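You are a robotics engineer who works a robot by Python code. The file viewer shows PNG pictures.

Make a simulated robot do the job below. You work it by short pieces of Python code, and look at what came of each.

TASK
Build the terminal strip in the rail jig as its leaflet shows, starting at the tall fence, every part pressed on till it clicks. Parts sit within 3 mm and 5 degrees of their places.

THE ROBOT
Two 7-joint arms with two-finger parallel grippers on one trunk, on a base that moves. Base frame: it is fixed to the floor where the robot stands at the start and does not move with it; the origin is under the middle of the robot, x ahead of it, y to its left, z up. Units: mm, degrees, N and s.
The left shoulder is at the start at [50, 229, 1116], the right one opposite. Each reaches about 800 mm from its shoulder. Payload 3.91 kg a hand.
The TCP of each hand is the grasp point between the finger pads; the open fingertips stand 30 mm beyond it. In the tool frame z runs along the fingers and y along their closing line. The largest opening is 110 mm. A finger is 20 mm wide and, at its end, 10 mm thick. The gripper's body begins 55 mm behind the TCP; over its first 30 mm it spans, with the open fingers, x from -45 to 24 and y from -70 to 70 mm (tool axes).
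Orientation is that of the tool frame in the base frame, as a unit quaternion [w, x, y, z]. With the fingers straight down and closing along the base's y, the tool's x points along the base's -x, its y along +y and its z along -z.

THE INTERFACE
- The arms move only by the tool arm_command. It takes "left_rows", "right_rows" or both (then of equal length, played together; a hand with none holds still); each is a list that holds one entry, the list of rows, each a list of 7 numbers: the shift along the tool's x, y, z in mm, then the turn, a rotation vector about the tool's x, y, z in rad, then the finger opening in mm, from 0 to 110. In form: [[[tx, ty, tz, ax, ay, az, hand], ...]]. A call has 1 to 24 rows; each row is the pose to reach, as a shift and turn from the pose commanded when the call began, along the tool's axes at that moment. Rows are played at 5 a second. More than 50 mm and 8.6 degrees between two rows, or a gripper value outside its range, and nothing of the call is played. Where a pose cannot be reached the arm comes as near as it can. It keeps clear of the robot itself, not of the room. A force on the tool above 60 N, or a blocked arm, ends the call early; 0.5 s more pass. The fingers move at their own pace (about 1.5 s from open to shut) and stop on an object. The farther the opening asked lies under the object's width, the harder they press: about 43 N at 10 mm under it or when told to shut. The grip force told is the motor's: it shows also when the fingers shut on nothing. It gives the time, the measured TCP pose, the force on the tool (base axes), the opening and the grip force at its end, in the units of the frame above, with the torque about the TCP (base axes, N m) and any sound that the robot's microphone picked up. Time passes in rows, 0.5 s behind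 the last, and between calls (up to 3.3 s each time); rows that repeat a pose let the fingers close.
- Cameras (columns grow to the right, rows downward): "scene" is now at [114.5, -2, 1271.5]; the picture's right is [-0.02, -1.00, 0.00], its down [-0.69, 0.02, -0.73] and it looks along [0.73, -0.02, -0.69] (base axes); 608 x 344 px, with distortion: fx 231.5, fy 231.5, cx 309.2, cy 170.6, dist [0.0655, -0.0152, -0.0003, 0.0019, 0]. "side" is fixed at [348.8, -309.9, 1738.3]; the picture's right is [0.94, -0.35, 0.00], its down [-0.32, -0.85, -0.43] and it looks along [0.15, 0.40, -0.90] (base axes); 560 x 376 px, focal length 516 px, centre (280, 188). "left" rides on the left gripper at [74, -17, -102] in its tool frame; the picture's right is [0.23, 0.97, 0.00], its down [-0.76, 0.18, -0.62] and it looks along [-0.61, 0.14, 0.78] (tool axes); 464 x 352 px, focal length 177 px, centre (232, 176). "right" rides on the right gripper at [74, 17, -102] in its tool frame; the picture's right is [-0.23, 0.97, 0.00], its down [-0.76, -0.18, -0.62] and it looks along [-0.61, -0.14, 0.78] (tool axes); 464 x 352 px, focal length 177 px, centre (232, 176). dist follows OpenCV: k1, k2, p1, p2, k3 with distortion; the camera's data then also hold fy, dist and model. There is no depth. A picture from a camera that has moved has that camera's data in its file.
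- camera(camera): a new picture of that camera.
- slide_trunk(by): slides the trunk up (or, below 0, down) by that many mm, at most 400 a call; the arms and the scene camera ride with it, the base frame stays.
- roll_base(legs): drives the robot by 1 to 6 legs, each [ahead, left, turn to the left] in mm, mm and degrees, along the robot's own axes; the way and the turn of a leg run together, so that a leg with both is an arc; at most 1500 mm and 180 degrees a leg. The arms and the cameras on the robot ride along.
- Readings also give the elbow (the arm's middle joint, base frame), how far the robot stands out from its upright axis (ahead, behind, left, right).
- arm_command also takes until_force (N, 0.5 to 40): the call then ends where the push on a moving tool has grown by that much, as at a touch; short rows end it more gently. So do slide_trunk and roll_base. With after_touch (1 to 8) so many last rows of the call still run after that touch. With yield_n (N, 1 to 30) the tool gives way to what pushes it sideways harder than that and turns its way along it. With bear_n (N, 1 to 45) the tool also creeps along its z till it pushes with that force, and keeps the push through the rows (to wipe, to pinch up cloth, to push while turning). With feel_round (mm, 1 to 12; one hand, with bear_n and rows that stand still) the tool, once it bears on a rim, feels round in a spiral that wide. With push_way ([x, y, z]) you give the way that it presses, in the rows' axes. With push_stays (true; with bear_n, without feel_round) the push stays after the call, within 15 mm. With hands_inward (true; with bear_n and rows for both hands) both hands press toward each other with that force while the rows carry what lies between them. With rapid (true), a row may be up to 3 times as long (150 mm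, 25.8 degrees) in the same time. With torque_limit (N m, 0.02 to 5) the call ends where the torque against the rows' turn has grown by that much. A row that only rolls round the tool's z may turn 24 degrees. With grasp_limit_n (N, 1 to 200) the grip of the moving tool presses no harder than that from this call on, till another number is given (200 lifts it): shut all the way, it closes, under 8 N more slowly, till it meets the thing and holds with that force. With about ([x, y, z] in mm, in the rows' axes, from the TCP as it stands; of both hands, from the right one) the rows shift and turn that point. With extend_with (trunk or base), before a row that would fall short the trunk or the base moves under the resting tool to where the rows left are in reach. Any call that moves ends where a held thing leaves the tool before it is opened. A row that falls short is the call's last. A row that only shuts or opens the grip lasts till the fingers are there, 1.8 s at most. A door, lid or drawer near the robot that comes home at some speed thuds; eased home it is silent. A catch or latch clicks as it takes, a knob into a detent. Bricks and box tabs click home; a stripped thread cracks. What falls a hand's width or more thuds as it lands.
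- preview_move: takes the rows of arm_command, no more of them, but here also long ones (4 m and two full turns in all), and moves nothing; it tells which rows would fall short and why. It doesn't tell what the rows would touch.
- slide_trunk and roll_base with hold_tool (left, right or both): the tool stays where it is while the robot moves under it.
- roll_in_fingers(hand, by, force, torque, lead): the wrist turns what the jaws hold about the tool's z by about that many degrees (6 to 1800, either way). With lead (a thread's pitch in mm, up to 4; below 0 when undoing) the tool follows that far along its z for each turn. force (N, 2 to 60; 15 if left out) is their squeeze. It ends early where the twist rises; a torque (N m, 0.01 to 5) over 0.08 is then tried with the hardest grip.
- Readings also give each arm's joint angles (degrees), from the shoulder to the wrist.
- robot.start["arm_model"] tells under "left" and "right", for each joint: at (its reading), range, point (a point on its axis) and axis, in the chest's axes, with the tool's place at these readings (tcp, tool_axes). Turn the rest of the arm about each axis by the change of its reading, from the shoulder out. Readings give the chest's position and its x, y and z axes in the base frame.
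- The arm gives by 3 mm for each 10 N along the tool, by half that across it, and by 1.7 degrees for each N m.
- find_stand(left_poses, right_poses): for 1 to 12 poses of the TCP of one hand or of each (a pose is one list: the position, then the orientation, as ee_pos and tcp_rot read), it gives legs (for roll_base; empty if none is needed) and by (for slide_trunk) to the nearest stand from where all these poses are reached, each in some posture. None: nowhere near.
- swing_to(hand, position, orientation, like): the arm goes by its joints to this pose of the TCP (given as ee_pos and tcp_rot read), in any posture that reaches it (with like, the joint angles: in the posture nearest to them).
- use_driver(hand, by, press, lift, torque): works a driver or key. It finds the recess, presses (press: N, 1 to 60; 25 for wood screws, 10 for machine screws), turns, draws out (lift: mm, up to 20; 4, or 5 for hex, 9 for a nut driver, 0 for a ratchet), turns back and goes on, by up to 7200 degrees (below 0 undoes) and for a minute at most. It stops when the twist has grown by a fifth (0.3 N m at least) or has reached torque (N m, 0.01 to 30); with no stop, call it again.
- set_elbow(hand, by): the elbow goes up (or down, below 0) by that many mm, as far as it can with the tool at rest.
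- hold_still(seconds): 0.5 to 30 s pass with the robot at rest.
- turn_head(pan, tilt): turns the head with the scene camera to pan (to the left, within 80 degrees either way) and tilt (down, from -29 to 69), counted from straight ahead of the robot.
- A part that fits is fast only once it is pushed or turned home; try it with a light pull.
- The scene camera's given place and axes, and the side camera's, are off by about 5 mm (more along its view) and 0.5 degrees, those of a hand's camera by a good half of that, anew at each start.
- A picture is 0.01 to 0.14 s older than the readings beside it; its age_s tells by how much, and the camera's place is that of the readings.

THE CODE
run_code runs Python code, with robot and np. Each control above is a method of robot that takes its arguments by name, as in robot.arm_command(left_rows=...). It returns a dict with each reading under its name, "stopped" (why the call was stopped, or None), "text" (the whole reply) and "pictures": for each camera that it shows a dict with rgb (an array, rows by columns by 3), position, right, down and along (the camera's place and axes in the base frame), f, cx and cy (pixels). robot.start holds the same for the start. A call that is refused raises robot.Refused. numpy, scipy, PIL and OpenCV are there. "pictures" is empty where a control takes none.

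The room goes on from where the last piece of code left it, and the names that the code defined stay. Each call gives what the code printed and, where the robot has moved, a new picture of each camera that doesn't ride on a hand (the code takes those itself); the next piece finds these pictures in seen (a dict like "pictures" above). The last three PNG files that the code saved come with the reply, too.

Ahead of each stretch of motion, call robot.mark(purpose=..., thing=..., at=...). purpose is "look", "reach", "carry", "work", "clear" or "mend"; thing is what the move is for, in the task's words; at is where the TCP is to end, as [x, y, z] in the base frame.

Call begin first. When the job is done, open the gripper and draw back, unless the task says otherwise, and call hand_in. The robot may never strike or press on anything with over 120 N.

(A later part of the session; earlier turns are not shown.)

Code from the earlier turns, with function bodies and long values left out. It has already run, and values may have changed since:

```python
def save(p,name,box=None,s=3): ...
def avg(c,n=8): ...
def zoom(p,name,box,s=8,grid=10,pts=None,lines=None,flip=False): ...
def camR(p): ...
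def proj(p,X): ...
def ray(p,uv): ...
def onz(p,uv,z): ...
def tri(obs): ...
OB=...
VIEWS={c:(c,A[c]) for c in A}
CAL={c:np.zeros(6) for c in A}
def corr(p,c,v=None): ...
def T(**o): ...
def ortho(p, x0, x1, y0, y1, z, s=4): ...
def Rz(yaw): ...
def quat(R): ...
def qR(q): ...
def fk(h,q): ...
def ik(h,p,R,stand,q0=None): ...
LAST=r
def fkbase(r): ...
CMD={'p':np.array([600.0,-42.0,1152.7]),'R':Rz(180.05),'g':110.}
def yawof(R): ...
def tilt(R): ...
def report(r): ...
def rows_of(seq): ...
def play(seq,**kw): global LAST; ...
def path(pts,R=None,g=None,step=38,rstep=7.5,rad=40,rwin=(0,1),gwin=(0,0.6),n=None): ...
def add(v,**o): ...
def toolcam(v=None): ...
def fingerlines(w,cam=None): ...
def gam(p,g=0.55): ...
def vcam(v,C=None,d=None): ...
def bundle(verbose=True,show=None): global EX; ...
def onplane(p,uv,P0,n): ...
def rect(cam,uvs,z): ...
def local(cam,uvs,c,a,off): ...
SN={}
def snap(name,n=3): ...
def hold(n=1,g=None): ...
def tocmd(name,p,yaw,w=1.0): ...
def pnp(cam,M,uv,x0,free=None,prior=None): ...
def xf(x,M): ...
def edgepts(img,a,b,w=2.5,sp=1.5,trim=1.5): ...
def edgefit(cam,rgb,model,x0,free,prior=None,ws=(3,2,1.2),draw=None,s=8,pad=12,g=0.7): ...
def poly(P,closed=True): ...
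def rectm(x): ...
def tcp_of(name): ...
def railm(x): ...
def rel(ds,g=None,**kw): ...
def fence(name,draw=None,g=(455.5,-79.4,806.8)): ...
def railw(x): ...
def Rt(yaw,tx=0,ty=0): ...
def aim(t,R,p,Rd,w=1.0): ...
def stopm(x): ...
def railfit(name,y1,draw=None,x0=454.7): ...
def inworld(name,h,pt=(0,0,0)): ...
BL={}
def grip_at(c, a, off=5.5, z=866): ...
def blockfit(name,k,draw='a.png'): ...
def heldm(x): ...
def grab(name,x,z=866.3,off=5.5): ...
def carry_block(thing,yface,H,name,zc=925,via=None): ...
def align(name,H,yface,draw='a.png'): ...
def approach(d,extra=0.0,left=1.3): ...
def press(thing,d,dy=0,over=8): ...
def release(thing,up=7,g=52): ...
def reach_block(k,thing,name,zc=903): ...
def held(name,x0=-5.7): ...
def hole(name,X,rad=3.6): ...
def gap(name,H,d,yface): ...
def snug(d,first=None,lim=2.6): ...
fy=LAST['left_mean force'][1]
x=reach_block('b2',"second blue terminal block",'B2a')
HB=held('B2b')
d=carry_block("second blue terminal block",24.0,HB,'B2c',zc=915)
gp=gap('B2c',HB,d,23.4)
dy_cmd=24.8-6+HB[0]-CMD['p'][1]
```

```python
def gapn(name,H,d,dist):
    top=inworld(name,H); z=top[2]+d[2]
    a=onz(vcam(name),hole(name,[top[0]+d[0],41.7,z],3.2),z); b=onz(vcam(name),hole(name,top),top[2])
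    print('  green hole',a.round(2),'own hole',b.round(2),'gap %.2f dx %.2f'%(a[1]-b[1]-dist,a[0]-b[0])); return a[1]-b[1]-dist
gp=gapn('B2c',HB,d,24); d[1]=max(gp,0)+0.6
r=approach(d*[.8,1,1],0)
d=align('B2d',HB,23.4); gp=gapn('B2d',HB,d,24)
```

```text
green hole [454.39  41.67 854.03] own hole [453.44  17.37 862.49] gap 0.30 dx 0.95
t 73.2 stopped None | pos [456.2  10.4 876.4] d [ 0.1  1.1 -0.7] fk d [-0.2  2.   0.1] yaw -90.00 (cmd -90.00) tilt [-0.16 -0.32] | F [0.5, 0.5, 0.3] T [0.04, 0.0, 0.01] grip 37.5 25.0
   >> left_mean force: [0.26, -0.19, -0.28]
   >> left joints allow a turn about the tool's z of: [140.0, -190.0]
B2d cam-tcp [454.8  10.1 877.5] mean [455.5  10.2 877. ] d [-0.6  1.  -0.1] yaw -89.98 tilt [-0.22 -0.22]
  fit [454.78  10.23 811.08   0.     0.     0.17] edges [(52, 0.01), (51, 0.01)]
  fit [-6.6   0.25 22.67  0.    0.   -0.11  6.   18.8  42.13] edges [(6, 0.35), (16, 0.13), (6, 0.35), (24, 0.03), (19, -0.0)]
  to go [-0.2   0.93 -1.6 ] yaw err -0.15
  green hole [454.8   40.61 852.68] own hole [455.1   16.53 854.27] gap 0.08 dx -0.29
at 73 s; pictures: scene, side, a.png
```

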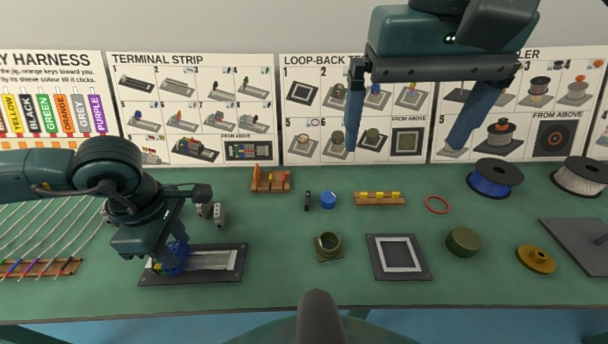

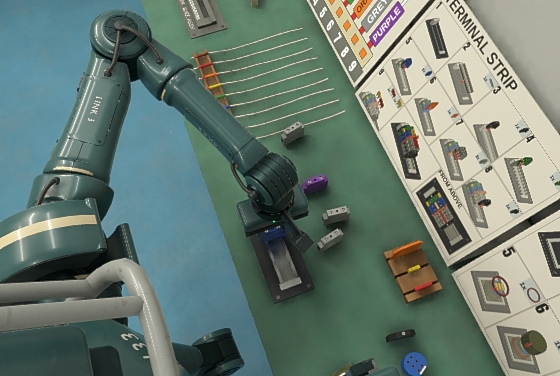

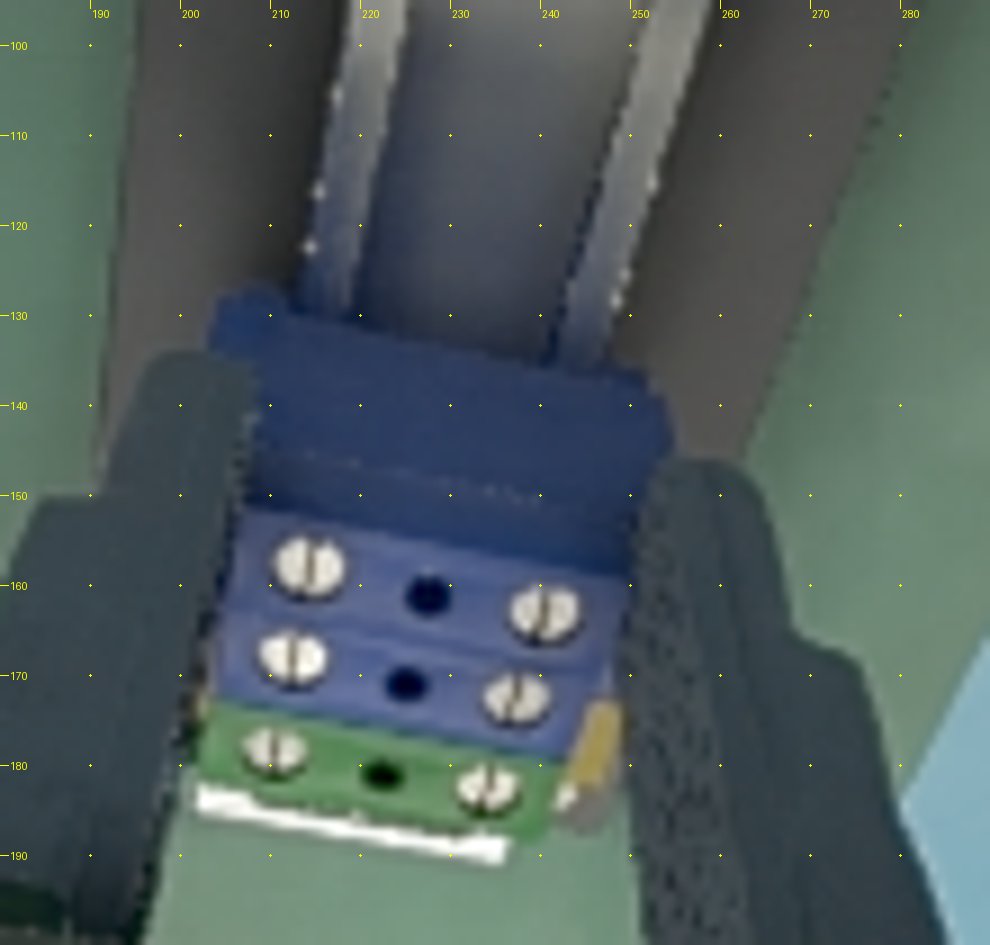

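```python
snug(d,1.0)
d=align('B2e',HB,23.4); gp=gapn('B2e',HB,d,24)
fy=LAST['left_mean force'][1]
if fy<-1 and abs(gp)<0.9:
    r=press("second blue terminal block",d,np.clip((fy+3.0)/6,-.4,.4))
    d=align('B2f',HB,23.4); gapn('B2f',HB,d*[1,1,0],24)
zoom(gam(SN['GRa'],.8),'b.png',(65,0,200,125),s=9)
zoom(gam(SN['B2a'],.8),'c.png',(55,70,180,195),s=9)
```

```text
t 73.9 stopped None | pos [455.3  10.4 876.6] d [-0.6  0.1 -0. ] fk d [-0.   1.7  0.6] yaw -90.16 (cmd -90.00) tilt [-0.16 -0.32] | F [0.2, -0.1, -0.7] T [-0.02, 0.0, -0.01] grip 37.5 24.6
   >> left_mean force: [0.0, -0.52, 0.06]
   >> left joints allow a turn about the tool's z of: [140.0, -190.0]
t 74.6 stopped None | pos [456.1  11.2 876.2] d [0.2 0.4 0.1] fk d [0.2 2.  0.6] yaw -90.16 (cmd -90.00) tilt [-0.08 -0.24] | F [-0.9, -1.2, 0.2] T [-0.04, 0.05, -0.02] grip 37.5 24.4
   >> left_mean force: [-0.32, -1.2, -0.21]
   >> left joints allow a turn about the tool's z of: [140.0, -190.0]
B2e cam-tcp [455.8  11.6 875.2] mean [456.   11.4 875.7] d [ 0.   0.6 -0.4] yaw -90.04 tilt [-0.13 -0.25]
  fit [455.51  11.41 810.93   0.     0.     0.04] edges [(54, 0.0), (52, 0.0)]
  fit [-6.56  0.25 22.67  0.    0.   -0.08  6.   18.8  41.99] edges [(6, 0.35), (14, 0.11), (6, 0.35), (24, 0.06), (19, 0.02)]
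  to go [-0.05 -0.23 -0.49] yaw err -0.09
  green hole [455.32  41.15 852.53] own hole [455.6   17.71 853.02] gap -0.56 dx -0.28
t 76.3 stopped None | pos [454.5  10.  874.7] d [-1.  -1.1  7.1] fk d [-1.5  0.2  7.9] yaw -90.00 (cmd -90.00) tilt [ 0.   -0.16] | F [-1.2, -1.5, 17.4] T [0.08, 0.16, 0.02] grip 37.5 24.8
   >> left_mean force: [-1.44, -0.98, 17.25]
   >> left joints allow a turn about the tool's z of: [140.0, -190.0]
   >> heard: snap
B2f cam-tcp [454.6  11.2 875.3] mean [454.5  10.6 875. ] d [-1.  -0.5  7.4] yaw -90.01 tilt [-0.07 -0.12]
  fit [454.42  10.59 811.51   0.     0.     0.06] edges [(53, -0.01), (52, 0.01)]
  fit [-6.87  0.25 22.67  0.    0.    0.06  6.   18.8  42.63] edges [(6, 0.3), (18, -0.43), (6, 0.35), (23, -0.26), (18, -0.0)]
  to go [0.21 0.48 0.81] yaw err -0.07
  green hole [454.14  41.21 852.3 ] own hole [454.22  16.94 852.3 ] gap 0.28 dx -0.08
at 76 s; pictures: scene, side, a.png, b.png, c.png
```

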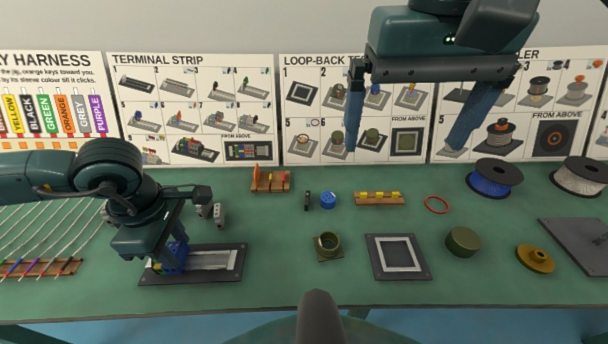

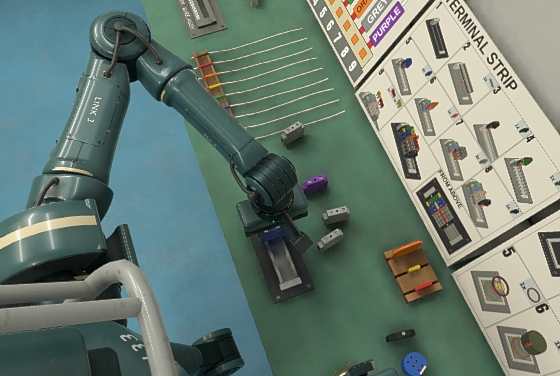

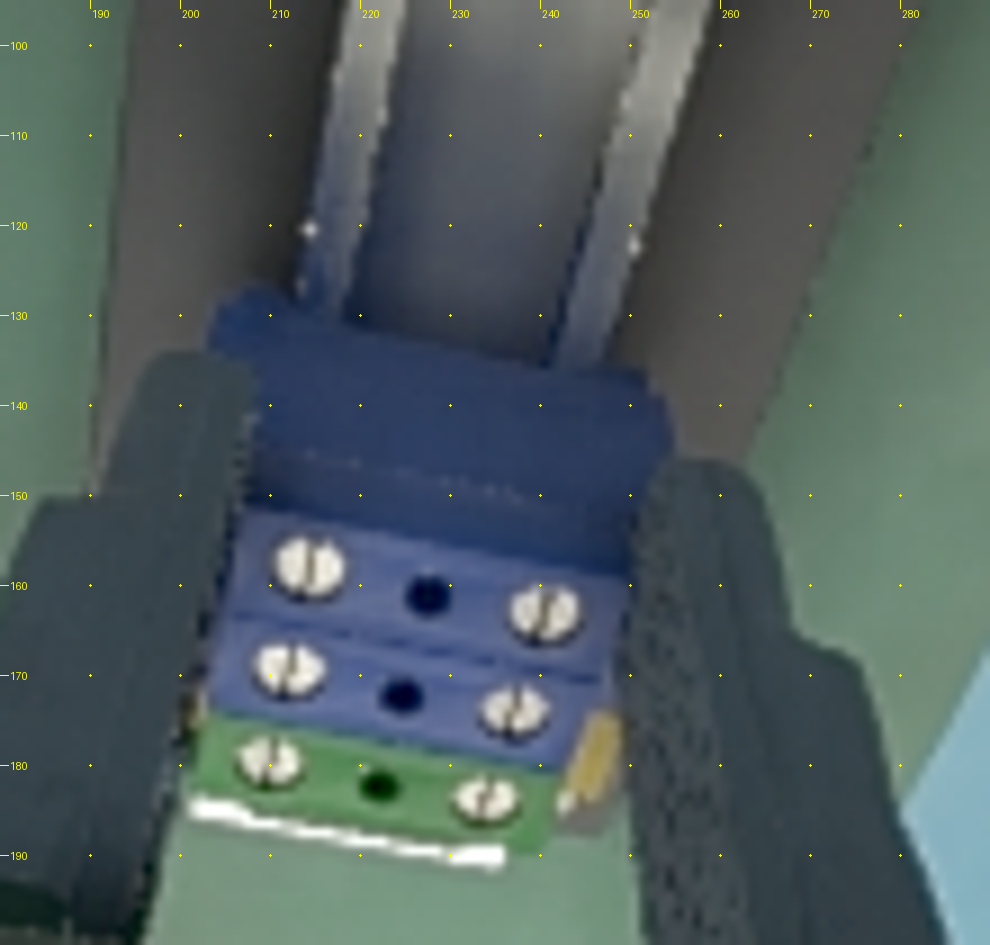

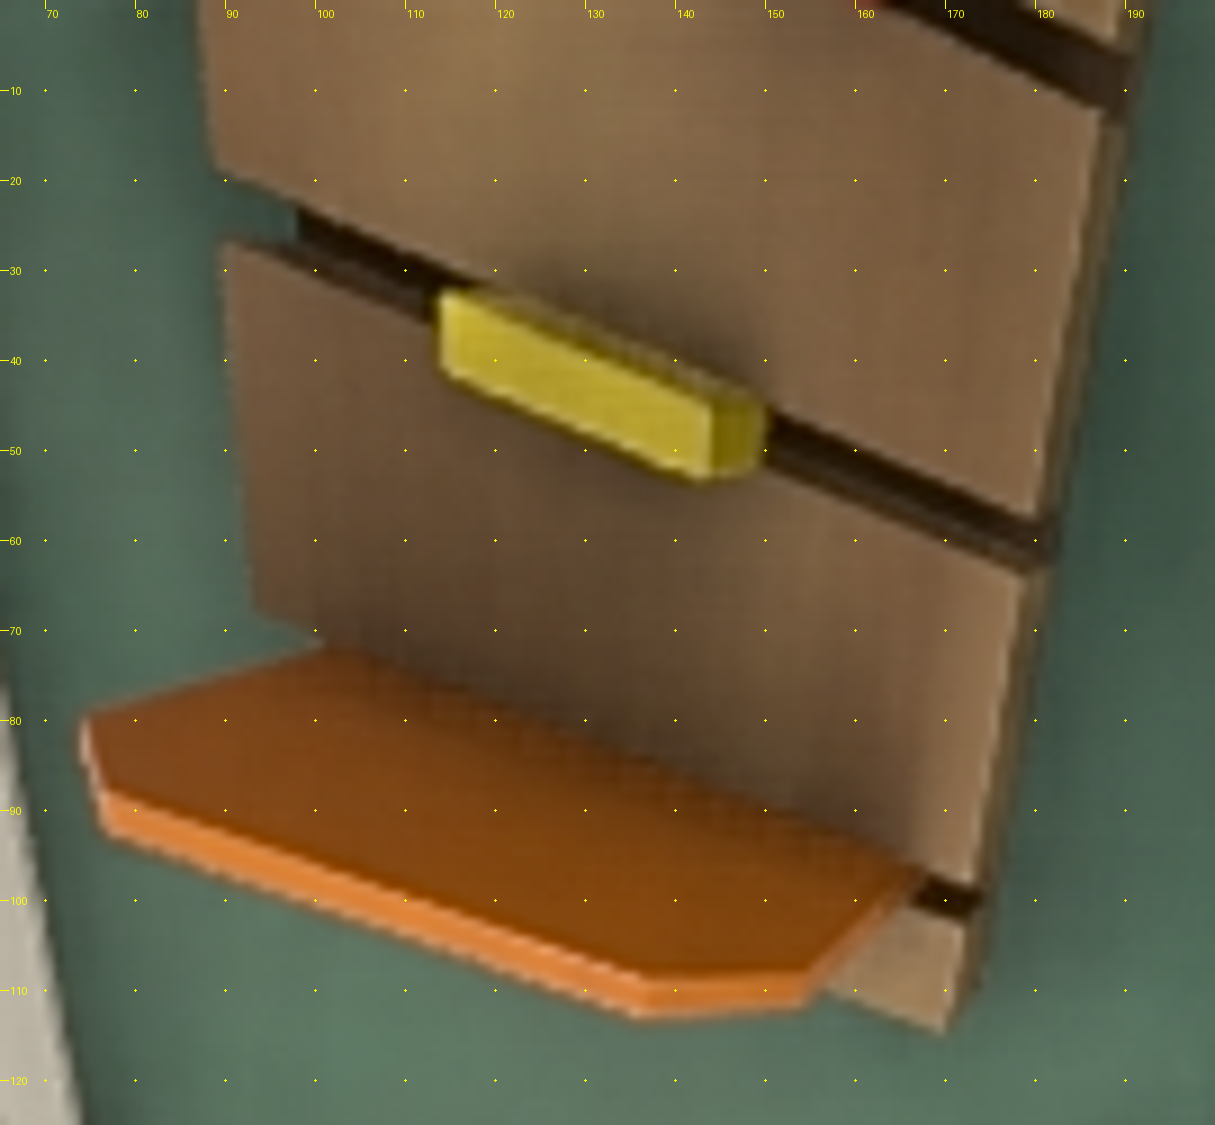

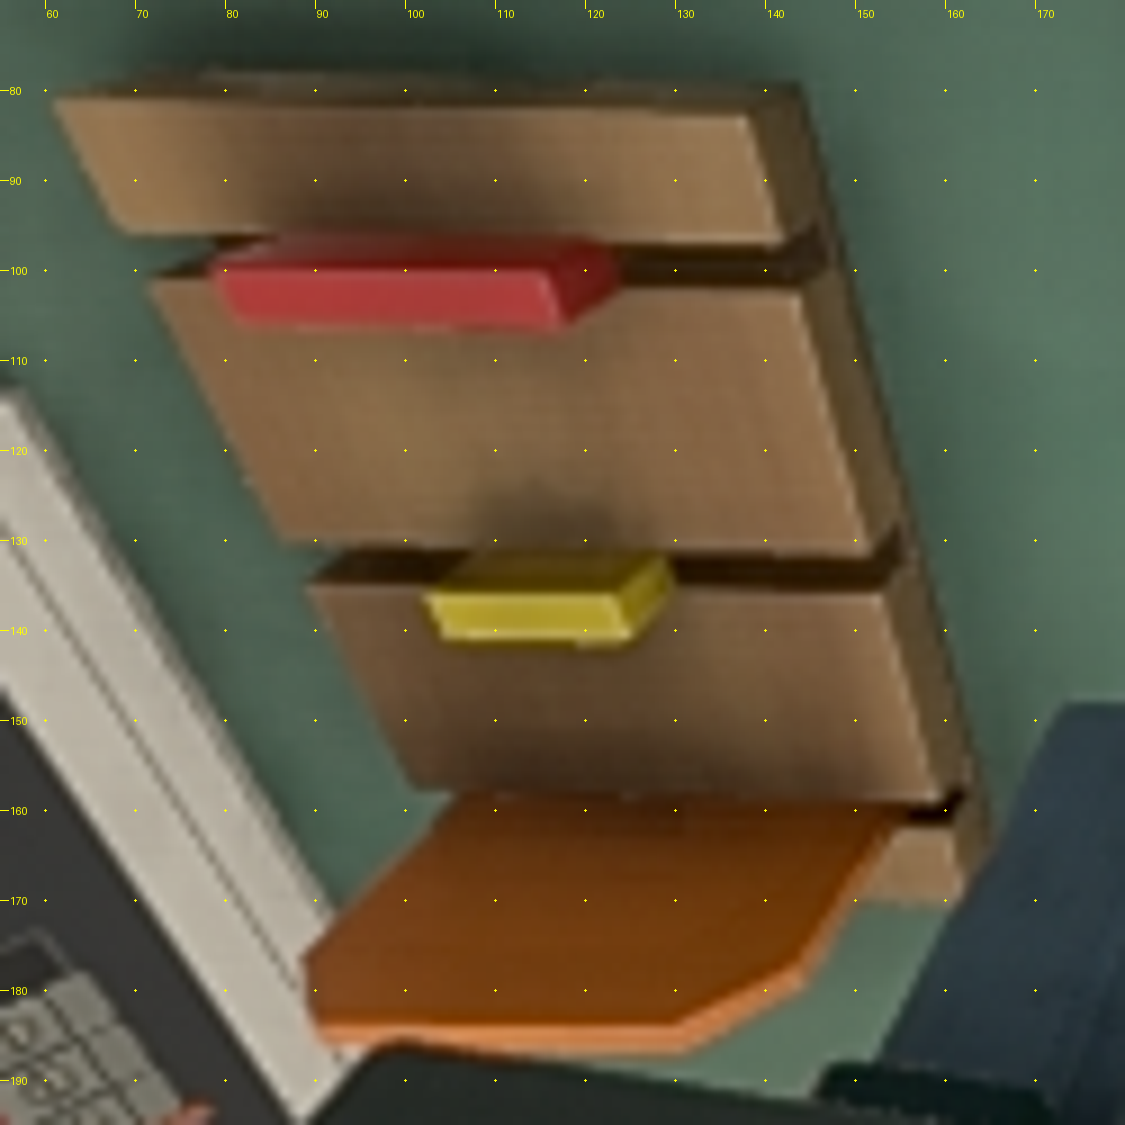

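```python
ALLV=dict(VIEWS)
def bundle2(**kw):
    global VIEWS
    full=VIEWS; used={v for o in OB.values() for v in o}
    VIEWS={v:full[v] for v in full if v in used}
    try: return bundle(**kw)
    finally: VIEWS=full
add('GRa',gr=(228.2,147.7),b2=(272.6,105.6),g3=(230.7,194.8),s_fr=(300.3,152.5),s_nr=(339.2,166.7),
    o_s1=(74,79.6),o_t1=(76,87.5),o_t2=(136.5,108.8),o_t3=(135.3,113.2),o_t4=(76.5,92.6),o_s2=(155,107.8),o_b1=(101.3,71.5),o_b2=(167.7,96.7),
    y_1=(113.7,32),y_2=(144,44.6),y_3=(143.3,53.6),y_4=(113.8,41.3),y_b2=(150.2,44.3),h_1=(170.2,114.8),h_2=(93.3,68.2),h_3=(178.6,63.7),h_4=(89.3,26.8))
add('B2a',b2=(228.4,147.7),s_fr=(285,164.5),s_nr=(331.7,165.3),k2=(160.8,7.3),
    o_s1=(88.4,176.5),o_t1=(89.7,183.8),o_t2=(130,183.8),o_t3=(130.7,187),o_s2=(143.5,176.5),o_b1=(105.7,158),o_b2=(154.5,159),
    y_1=(102,135.6),y_2=(123.4,136),y_3=(125.5,141.6),y_4=(104.3,141.2),y_b2=(128.7,131),h_1=(162.3,170.3),h_2=(101,157.6),h_3=(152.8,135.9),h_4=(89,135),
    d_1=(78,99.6),d_2=(115.2,100),d_3=(117.8,106.9),d_4=(81.5,106),d_b2=(122.2,96.8))
add('L0',h_1=(208.3,93),h_3=(188,87.8),h_4=(185.8,117.4),y_c=(184.7,105.3),d_c=(169.3,101.5))
add('side',h_1=(384,252.5),y_c=(414.3,268.3),d_c=(423.4,286.3))
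add('GRa',y_c=(128.9,43)); add('B2a',y_c=(113.9,138.6),d_c=(98.2,103.2))
CALold={c:v.copy() for c,v in CAL.items()}
XP=bundle2(show=('o_','y_','d_','h_','k2','s_')); tcm=toolcam()
```

```text
cost 124.42791517634292 382 EX [  9.5  30.   22.9 -62.3  45.2  24.8]
scene [-6.03  2.    5.72  0.16  0.02  0.1 ] [1.14 1.61 1.05 0.16 0.12 0.1 ]
side [-0.96 -2.07  2.6  -0.2  -0.05 -0.11] [2.56 2.32 1.35 0.13 0.15 0.09]
left [ 3.11 -0.64 -2.6  -0.01  0.21  0.1 ] [0.26 0.4  0.54 0.09 0.08 0.07]
right [ 0.   -0.91 -5.27 -0.09 -0.06  0.23] [1.29 1.53 1.21 0.19 0.16 0.14]
  view scene [ 0.25  0.07 -0.26 -0.01  0.01  0.01]
  view left [ 0.12  0.39 -0.75 -0.    0.01  0.03]
  view right [ 0.   -0.08 -0.15 -0.01 -0.01  0.03]
  view L0 [ 0.11 -0.78  0.07 -0.12  0.    0.02]
  view L1 [-0.06 -0.27 -0.09  0.07  0.04 -0.05]
  view S1 [-0.38 -0.03  0.3   0.01 -0.01 -0.  ]
  view L3 [-0.11 -0.03  0.19  0.   -0.    0.09]
  view L5 [ 0.65 -0.08 -0.12 -0.02  0.01 -0.04]
  view L6 [-0.19 -0.04 -0.25  0.02  0.    0.03]
  view K1a [-0.67 -0.37 -0.28 -0.08 -0.   -0.07]
  view GRa [-0.2  -0.06  0.38  0.01 -0.01  0.  ]
  view B2a [-0.22  0.05 -0.1   0.03  0.01  0.01]
s_nl [425.2  78.8 804.2] [0.4 0.4 0.7] maxerr 0.4
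s_fl [484.9  78.8 804.2] [0.4 0.4 0.7] maxerr 0.2
s_nr [425.4 -95.  804.2] [0.4 0.4 0.7] maxerr 0.2
s_fr [485.3 -94.9 804.2] [0.4 0.4 0.7] maxerr 0.3
k2 [ 601.  -235.9  835.7] [0.5 0.4 0.7] maxerr 0.3
o_s1 [ 702.5 -104.8  847.6] [1.  0.8 1.4] maxerr 0.1
o_t1 [ 694.3 -104.8  858.8] [0.9 0.8 1.3] maxerr 0.3
o_t2 [ 655.2 -103.9  857. ] [0.6 0.7 1.2] maxerr 0.1
o_t3 [ 655.6 -100.3  857.6] [0.6 0.7 1.2] maxerr 0.1
o_s2 [ 645.3 -105.1  846.6] [0.6 0.7 1.3] maxerr 0.2
o_b1 [ 702.3 -105.5  813.7] [1.1 0.9 1.8] maxerr 0.7
o_b2 [ 644.5 -105.6  814.2] [0.6 0.8 1.7] maxerr 0.5
y_1 [ 685.3 -140.7  825.7] [0.8 0.5 1.3] maxerr 0.1
y_2 [ 664.  -140.8  825.6] [0.6 0.5 1.3] maxerr 0.2
y_3 [ 663.9 -134.8  826. ] [0.6 0.5 1.3] maxerr 0.3
y_4 [ 684.8 -135.1  826.9] [0.8 0.5 1.3] maxerr 0.0
y_b2 [ 663.6 -140.9  814.2] [0.6 0.5 1.3] maxerr 0.1
h_1 [639.8 -88.2 812.8] [0.4 0.5 1.1] maxerr 0.4
h_2 [ 709.4 -105.2  812.4] [1.1 0.8 1.7] maxerr 0.2
h_3 [ 639.7 -135.5  813.3] [0.5 0.5 1.1] maxerr 0.5
h_4 [ 708.8 -135.1  813.7] [0.7 0.5 1.2] maxerr 0.0
y_c [ 674.7 -137.7  825.6] [0.6 0.4 1.1] maxerr 0.2
d_c [ 674.2 -172.9  826.6] [0.7 0.5 1.1] maxerr 0.4
at 76 s; pictures: none, as the robot has not moved
```

```python
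r=release("second blue terminal block",up=6.5)
robot.mark(purpose="reach",thing="orange partition plate",at=[674.3,-103.2,858.5])
seq=path([np.r_[CMD['p'][:2],905],[674.3,-103.2,912],[674.3,-103.2,895]],R=Rz(-90),g=74,step=34,rad=25,gwin=(.2,.7))
r=play(seq+[seq[-1]])
p=snap('Oa'); save(gam(p,.8),'b.png',s=2.5)
def platem(x,top=True):  # tool-like axes: x thickness, y length, z down; origin top centre
    h,a,b,zs=x[6:10]
    return [xf(x,s) for s in [([h,a,0],[h,-a,0]),([-h,a,0],[-h,-a,0]),([-h,a,0],[-h,b,zs]),([-h,-a,0],[-h,-b,zs]),([h,b,zs+3],[h,b,40]),([h,-b,zs+3],[h,-b,40])]]
t,R=tcp_of('Oa'); g0=R.T@(np.array([674.3,-103.2,857.6])-t)
xo=edgefit(tcm,p['rgb'],platem,[*g0,0,0,0,1.5,19.5,28.7,10.5],[0,1,5,6,7,8],draw='a.png',pad=20)
print(t+R@xo[:3])
```

```text
t 77.2 stopped None | pos [454.9  10.1 874.5] d [-0.9 -0.5  0.4] fk d [-0.9 -0.7 -0.2] yaw -89.92 (cmd -90.00) tilt [-0.16 -0.  ] | F [0.6, -0.6, 0.4] T [0.01, 0.02, -0.01] grip 52.4 0.1
   >> left joints allow a turn about the tool's z of: [140.0, -190.0]
t 80.0 stopped None | pos [ 674.1 -104.   894.1] d [-0.2 -0.8 -0.9] fk d [-0.7  0.2 -1.5] yaw -90.16 (cmd -90.00) tilt [-0.08  0.08] | F [0.2, 0.5, -0.7] T [0.02, 0.0, -0.03] grip 72.8 0.0
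   >> left joints allow a turn about the tool's z of: [120.0, -230.0]
Oa cam-tcp [ 672.7 -102.3  894.7] mean [ 673.4 -103.1  894.4] d [-0.9  0.1 -0.6] yaw -90.06 tilt [-0.08  0.14]
  fit [ 1.59 -0.89 36.79  0.    0.   -0.99  0.01 22.56 28.76 10.5 ] edges [(31, -0.0), (31, 0.07), (3, -0.62), (4, -0.58), (7, 0.19), (6, 0.16)]
[ 674.24624252 -104.63173941  857.59655192]
at 80 s; pictures: scene, side, b.png, a.png
```

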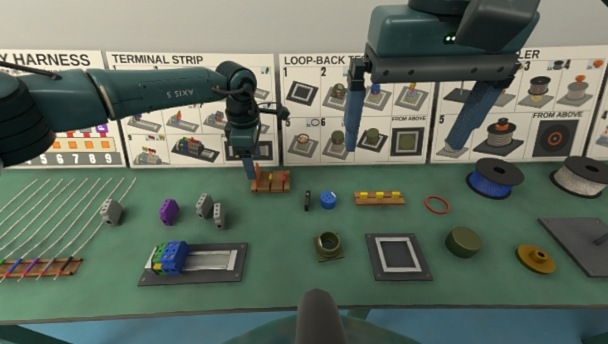

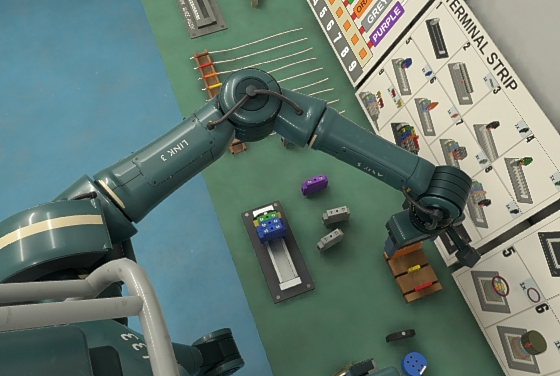

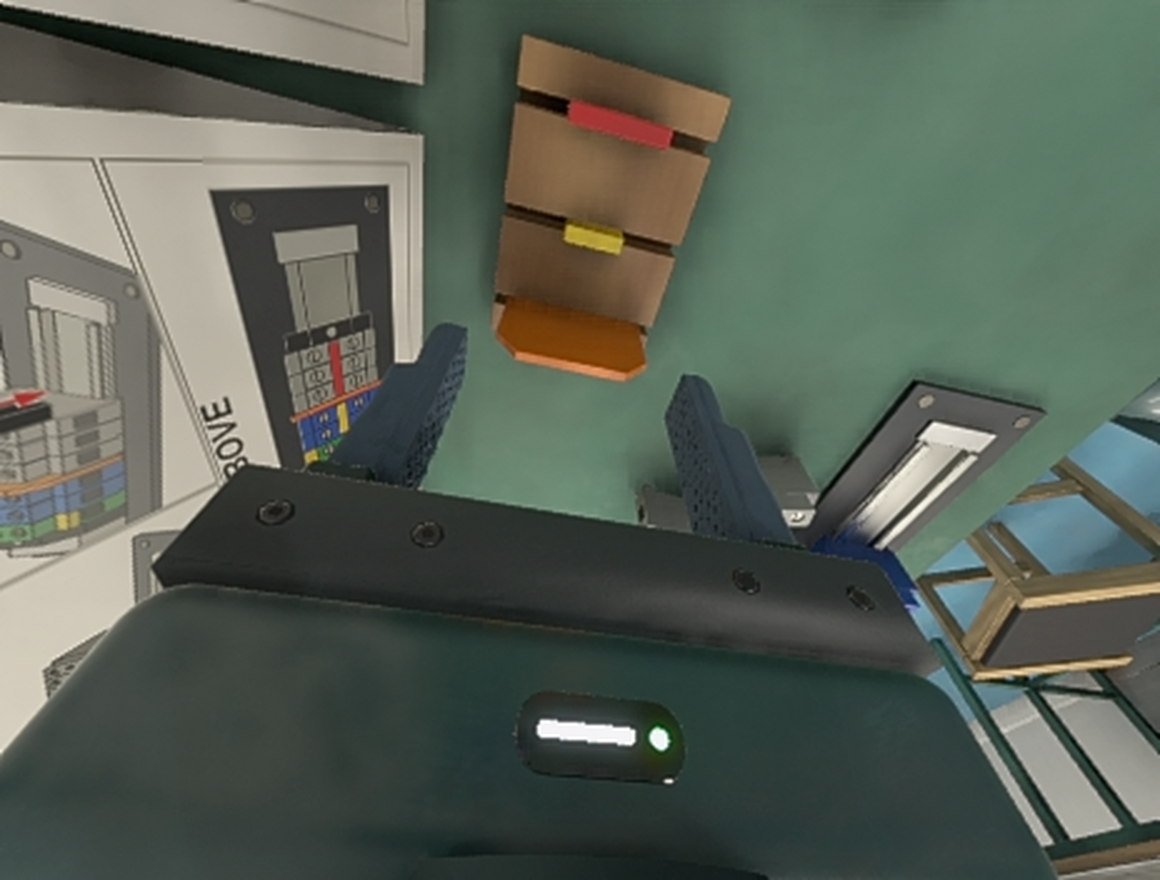

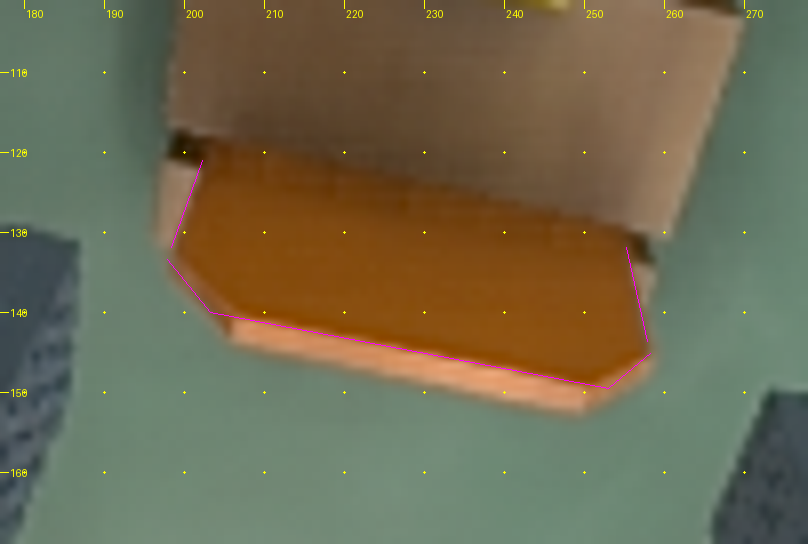

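```python
xo=edgefit(tcm,p['rgb'],platem,[0.1,-.9,g0[2],0,0,-1,1.5,20,28.8,10.5],[0,1,5,6,7,8],draw='a.png',pad=20,ws=(1.2,1))
c=t+R@xo[:3]; yw=yawof(R)-xo[5]; print(c,yw)
assert abs(yw+90)<2.5 and np.linalg.norm(c[:2]-[674.3,-103.2])<1.5
q,Rq=aim(t,R,[c[0],c[1],858.5],Rz(yw))
seq=path([q+[0,0,22],q],R=Rq,g=67,step=12,rwin=(0,.5),gwin=(.3,1))
r=play(seq+[seq[-1],(q,Rq,0)],grasp_limit_n=7.5)
p=snap('Ob'); zoom(gam(p,.7),'b.png',(170,90,300,205),s=9,lines=fingerlines(r['left_grip_width']))
HO=edgefit(tcm,p['rgb'],lambda x:platem(x)[:4],[0,.25,p['tcp'][2]-857.6,0,0,0,*xo[6:]],[0,1,5],draw='c.png',pad=20,ws=(1.8,1.2,1))
```

```text
fit [-0.13 -0.46 36.79  0.    0.    0.14  1.72 19.01 28.81 10.5 ] edges [(27, -0.0), (27, 0.01), (5, 0.11), (6, 0.2), (6, -0.04), (6, -0.1)]
[ 673.81539613 -102.91242266  857.60135755] -90.19443407284962
t 82.0 stopped None | pos [ 673.5 -102.9  858.5] d [-1.2  0.1 -0.6] fk d [-1.3 -0.9 -1. ] yaw -90.00 (cmd -90.14) tilt [ 0.   -0.49] | F [0.2, 0.0, 0.7] T [0.01, 0.03, -0.01] grip 57.5 10.8
   >> left_mean force: [0.26, 0.06, 0.01]
   >> left joints allow a turn about the tool's z of: [120.0, -220.0]
Ob cam-tcp [ 673.6 -101.6  859.2] mean [ 673.5 -102.2  858.8] d [-1.2  0.7 -0.3] yaw -90.02 tilt [-0.05 -0.38]
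  fit [-0.59  0.34  1.23  0.    0.   -0.08  1.72 19.01 28.81 10.5 ] edges [(33, -0.0), (32, 0.0), (7, -0.2), (9, 0.1)]
at 82 s; pictures: scene, side, a.png, b.png, c.png
```

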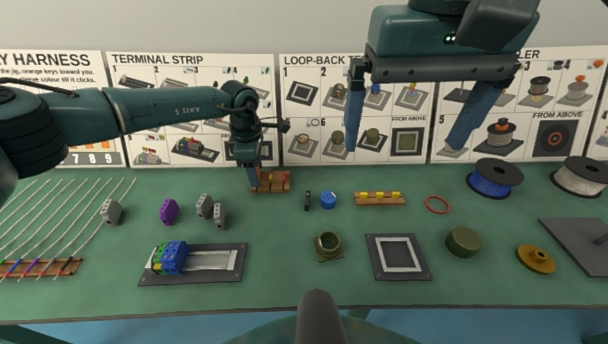

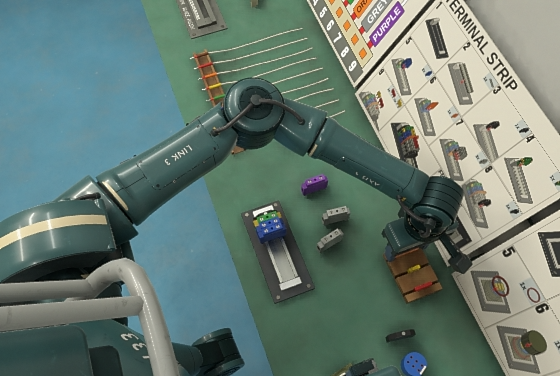

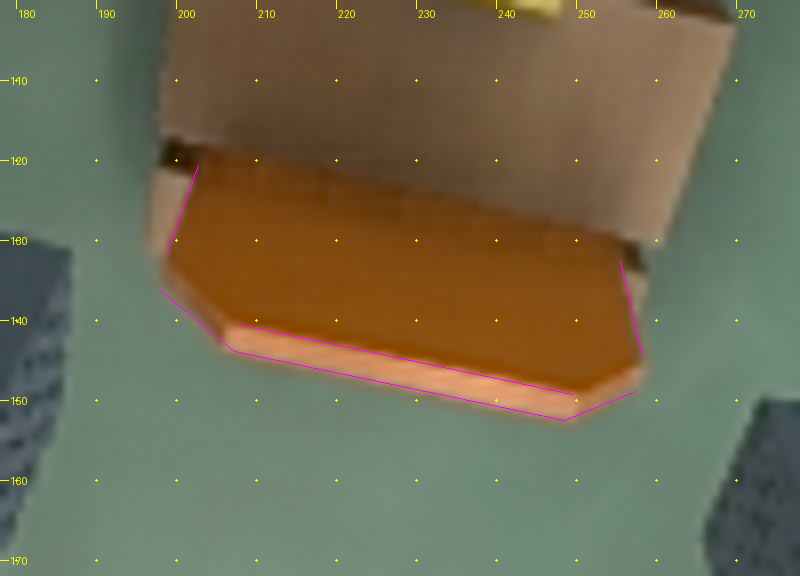

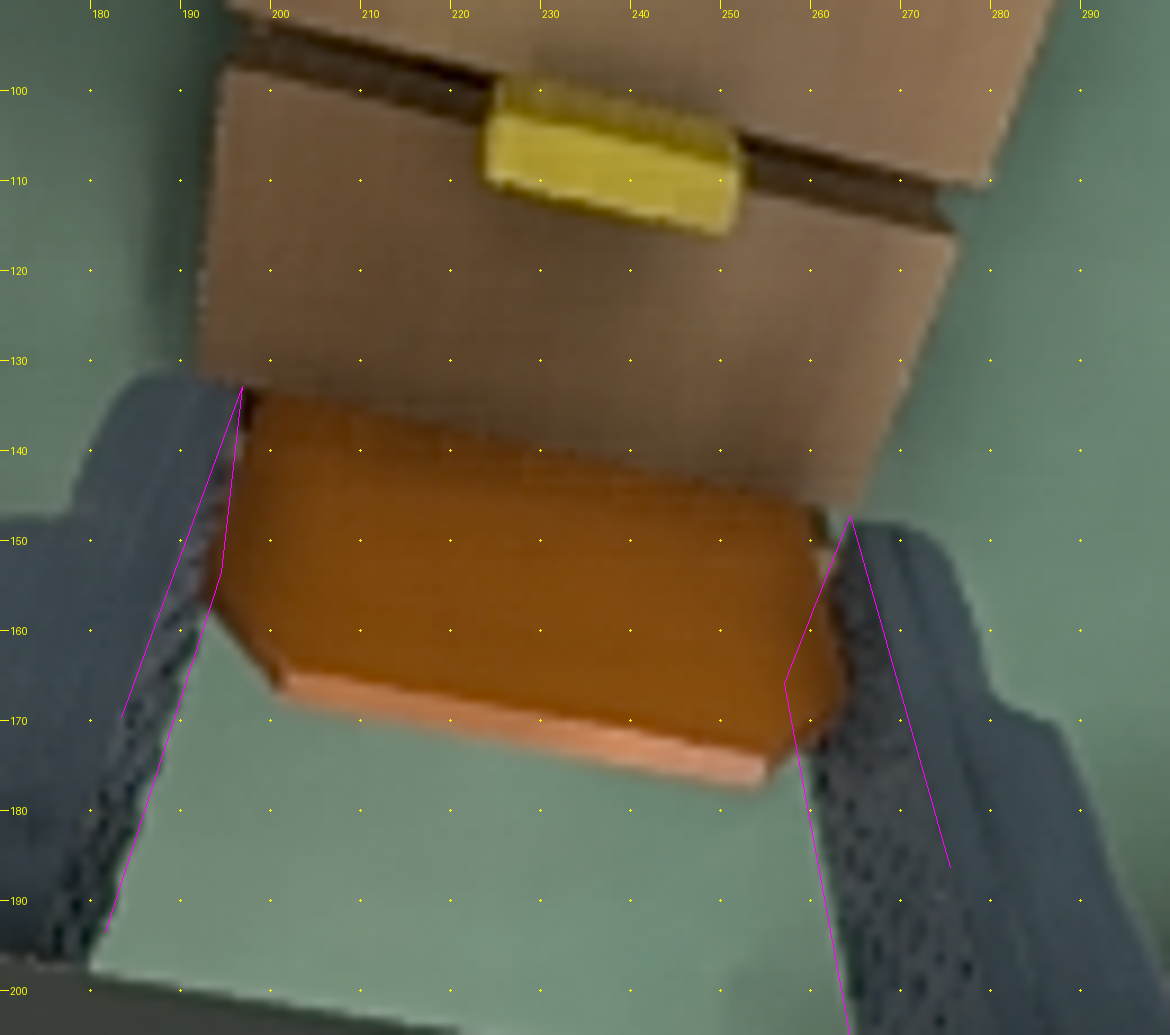

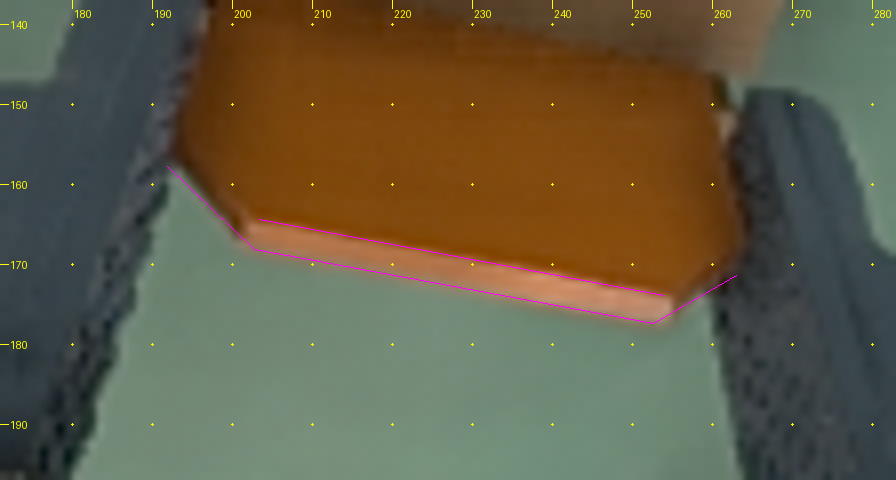

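```python
robot.mark(purpose="carry",thing="orange partition plate",at=[454.8,9,863])
p0=CMD['p'].copy(); R0=CMD['R']
pre=[(p0,R0,0),(p0+[0,0,2],R0,0),(p0+[0,0,7],R0,0),(p0+[0,0,15],R0,0)]
CMD['p']=p0+[0,0,15]
seq=path([np.r_[p0[:2],918],[455.8,1,918],[455.8,3.5,876]],R=Rz(-90),step=32,rad=25,rwin=(.25,.8))
CMD['p']=p0
r=play(pre+seq+[seq[-1]],grasp_limit_n=30)
p=snap('Oc'); zoom(gam(p,.7),'b.png',(170,90,300,205),s=9)
h=edgefit(tcm,p['rgb'],lambda x:platem(x)[:4],HO,[0,1,5],ws=(1.8,1.2,1))
xr=railfit('Oc',p['tcp'][1]-18)
```

```text
t 85.8 stopped None | pos [455.6   3.8 875.8] d [-0.2  0.3 -0.2] fk d [-0.7  0.2 -1.1] yaw -90.00 (cmd -90.00) tilt [ 0.08 -0.41] | F [-0.5, 1.2, 0.1] T [-0.04, 0.02, -0.01] grip 56.8 27.4
   >> left joints allow a turn about the tool's z of: [140.0, -190.0]
Oc cam-tcp [456.4   3.5 875.5] mean [456.    3.6 875.7] d [ 0.2  0.1 -0.3] yaw -90.05 tilt [ 0.03 -0.39]
  fit [-0.62  0.42  1.23  0.    0.   -0.11  1.72 19.01 28.81 10.5 ] edges [(33, 0.01), (32, 0.0), (7, -0.23), (9, 0.08)]
  fit [455.75   3.63 812.23   0.     0.     0.  ] edges [(46, -0.0), (44, 0.0)]
at 86 s; pictures: scene, side, b.png
```

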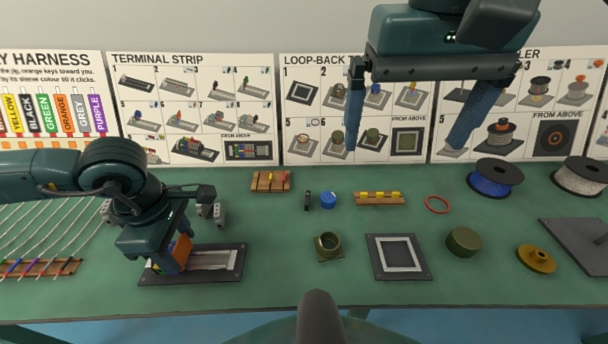

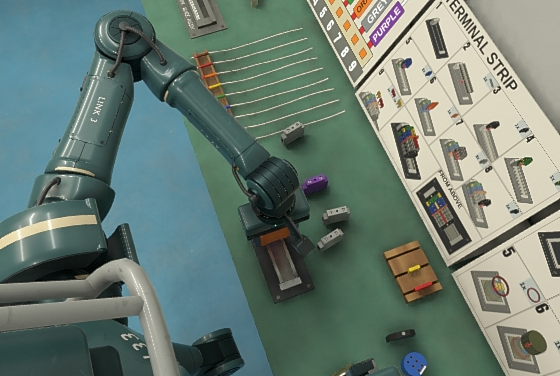

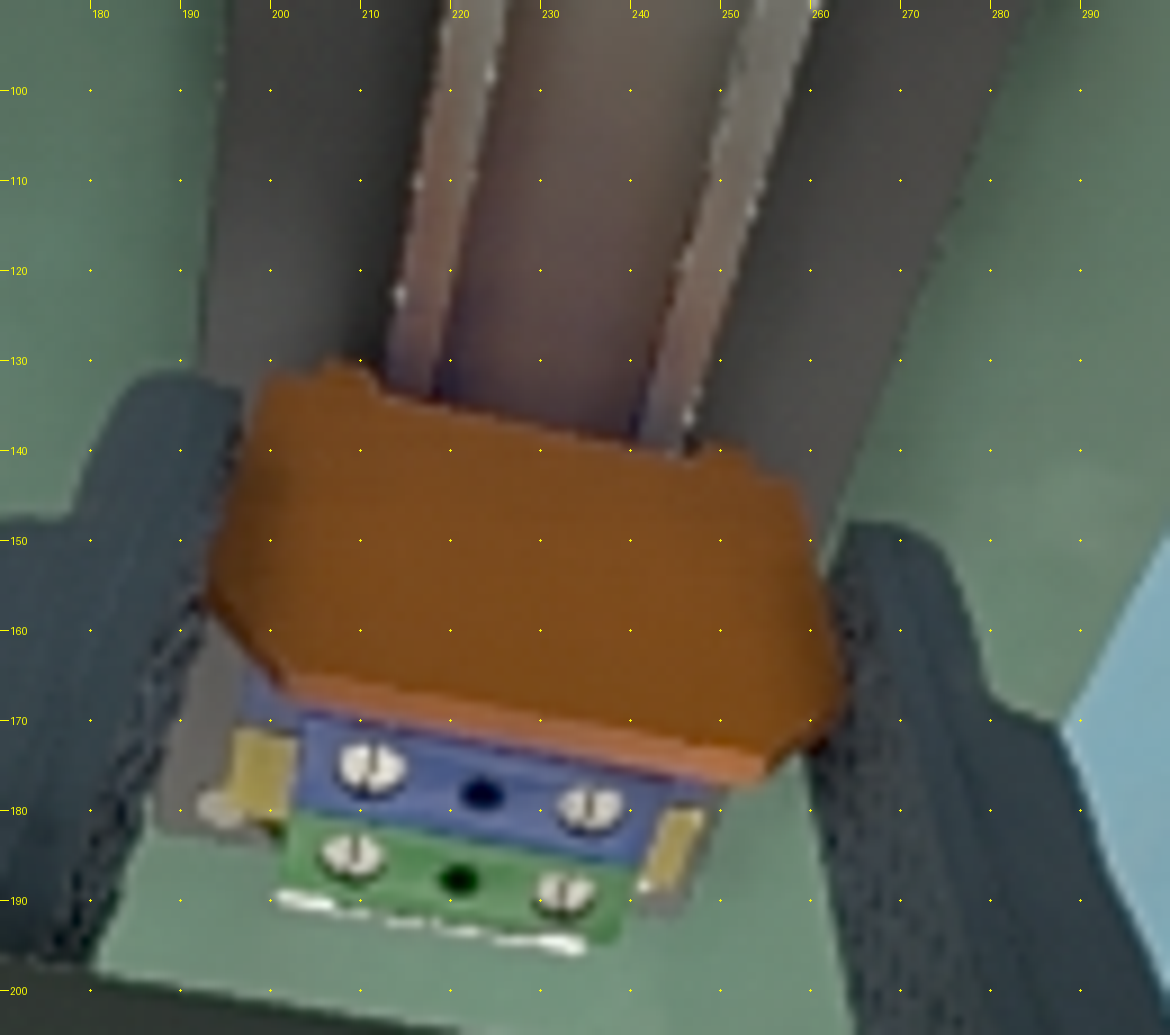

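```python
zb=edgefit(tcm,p['rgb'],lambda x:[[[x[0],-16,x[1]],[x[0],16,x[1]]]],[HO[0]+1.6,53],[1])[1]; print('underside at tool z',zb)
def plate_align(name,new=True):
    p=snap(name) if new else SN[name]; xr=railfit(name,p['tcp'][1]-18)
    h=edgefit(tcm,p['rgb'],lambda x:platem(x)[:4],HO,[0,1,5],ws=(1.8,1.2,1))
    edgefit(tcm,p['rgb'],lambda x:[[[x[0],-16,x[1]],[x[0],16,x[1]]]],[HO[0]+1.6,zb],[0])
    u=inworld(name,HO,(0,0,zb-HO[2])); b=inworld(name,HO,(-1.6,0,30)); z=xr[2]+41.6-0.6
    a=onz(vcam(name),hole(name,[xr[0],29.4,z],3.2),z)
    d=np.array([xr[0]-u[0],a[1]-18.2-b[1],xr[2]-0.6-u[2]]); print('  blue hole',a.round(1),'to go',d.round(2))
    zoom(gam(p,.7),'b.png',(170,90,300,205),s=9); return d
d=plate_align('Oc',False)
assert 3<d[1]<8 and -14<d[2]<-6
x_,y_,z_=d[0]*.7,d[1]+0.8,d[2]+1.3
r=rel([[x_*.5,y_*.35,-1],[x_*.9,y_*.75,-2.5],[x_,y_,z_*.5],[x_,y_,z_*.75],[x_,y_,z_],[x_,y_,z_],[x_,y_,z_]])
d=plate_align('Od')
```

```text
fit [ 1.01 53.04] edges [(21, 0.02)]
underside at tool z 53.044370823499875
  fit [455.75   3.63 812.23   0.     0.     0.  ] edges [(46, -0.0), (44, 0.0)]
  fit [-0.62  0.42  1.23  0.    0.   -0.11  1.72 19.01 28.81 10.5 ] edges [(33, 0.01), (32, 0.0), (7, -0.23), (9, 0.08)]
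  fit [ 1.   53.04] edges [(21, -0.01)]
  blue hole [455.4  28.7 853.2] to go [  0.07   4.86 -10.98]
t 87.3 stopped None | pos [455.1   9.2 865. ] d [-0.7  0.  -1.3] fk d [-0.4 -0.2 -0.9] yaw -90.00 (cmd -90.00) tilt [ 0.   -0.49] | F [0.2, -1.3, 0.7] T [-0.01, 0.05, 0.02] grip 56.8 27.7
   >> left_mean force: [-0.62, -0.05, -0.11]
   >> left joints allow a turn about the tool's z of: [140.0, -190.0]
Od cam-tcp [454.2   9.3 865.3] mean [454.6   9.2 865.2] d [-1.2  0.1 -1.2] yaw -90.05 tilt [-0.02 -0.39]
  fit [454.28   9.25 811.38   0.     0.    -0.01] edges [(54, 0.0), (52, -0.0)]
  fit [-0.64  0.37  1.23  0.    0.   -0.12  1.72 19.01 28.81 10.5 ] edges [(33, 0.01), (32, -0.09), (7, -0.21), (9, 0.1)]
  fit [ 0.93 53.04] edges [(21, 0.0)]
  blue hole [453.9  29.4 852.4] to go [-0.01 -0.01 -1.33]
at 87 s; pictures: scene, side, b.png
```

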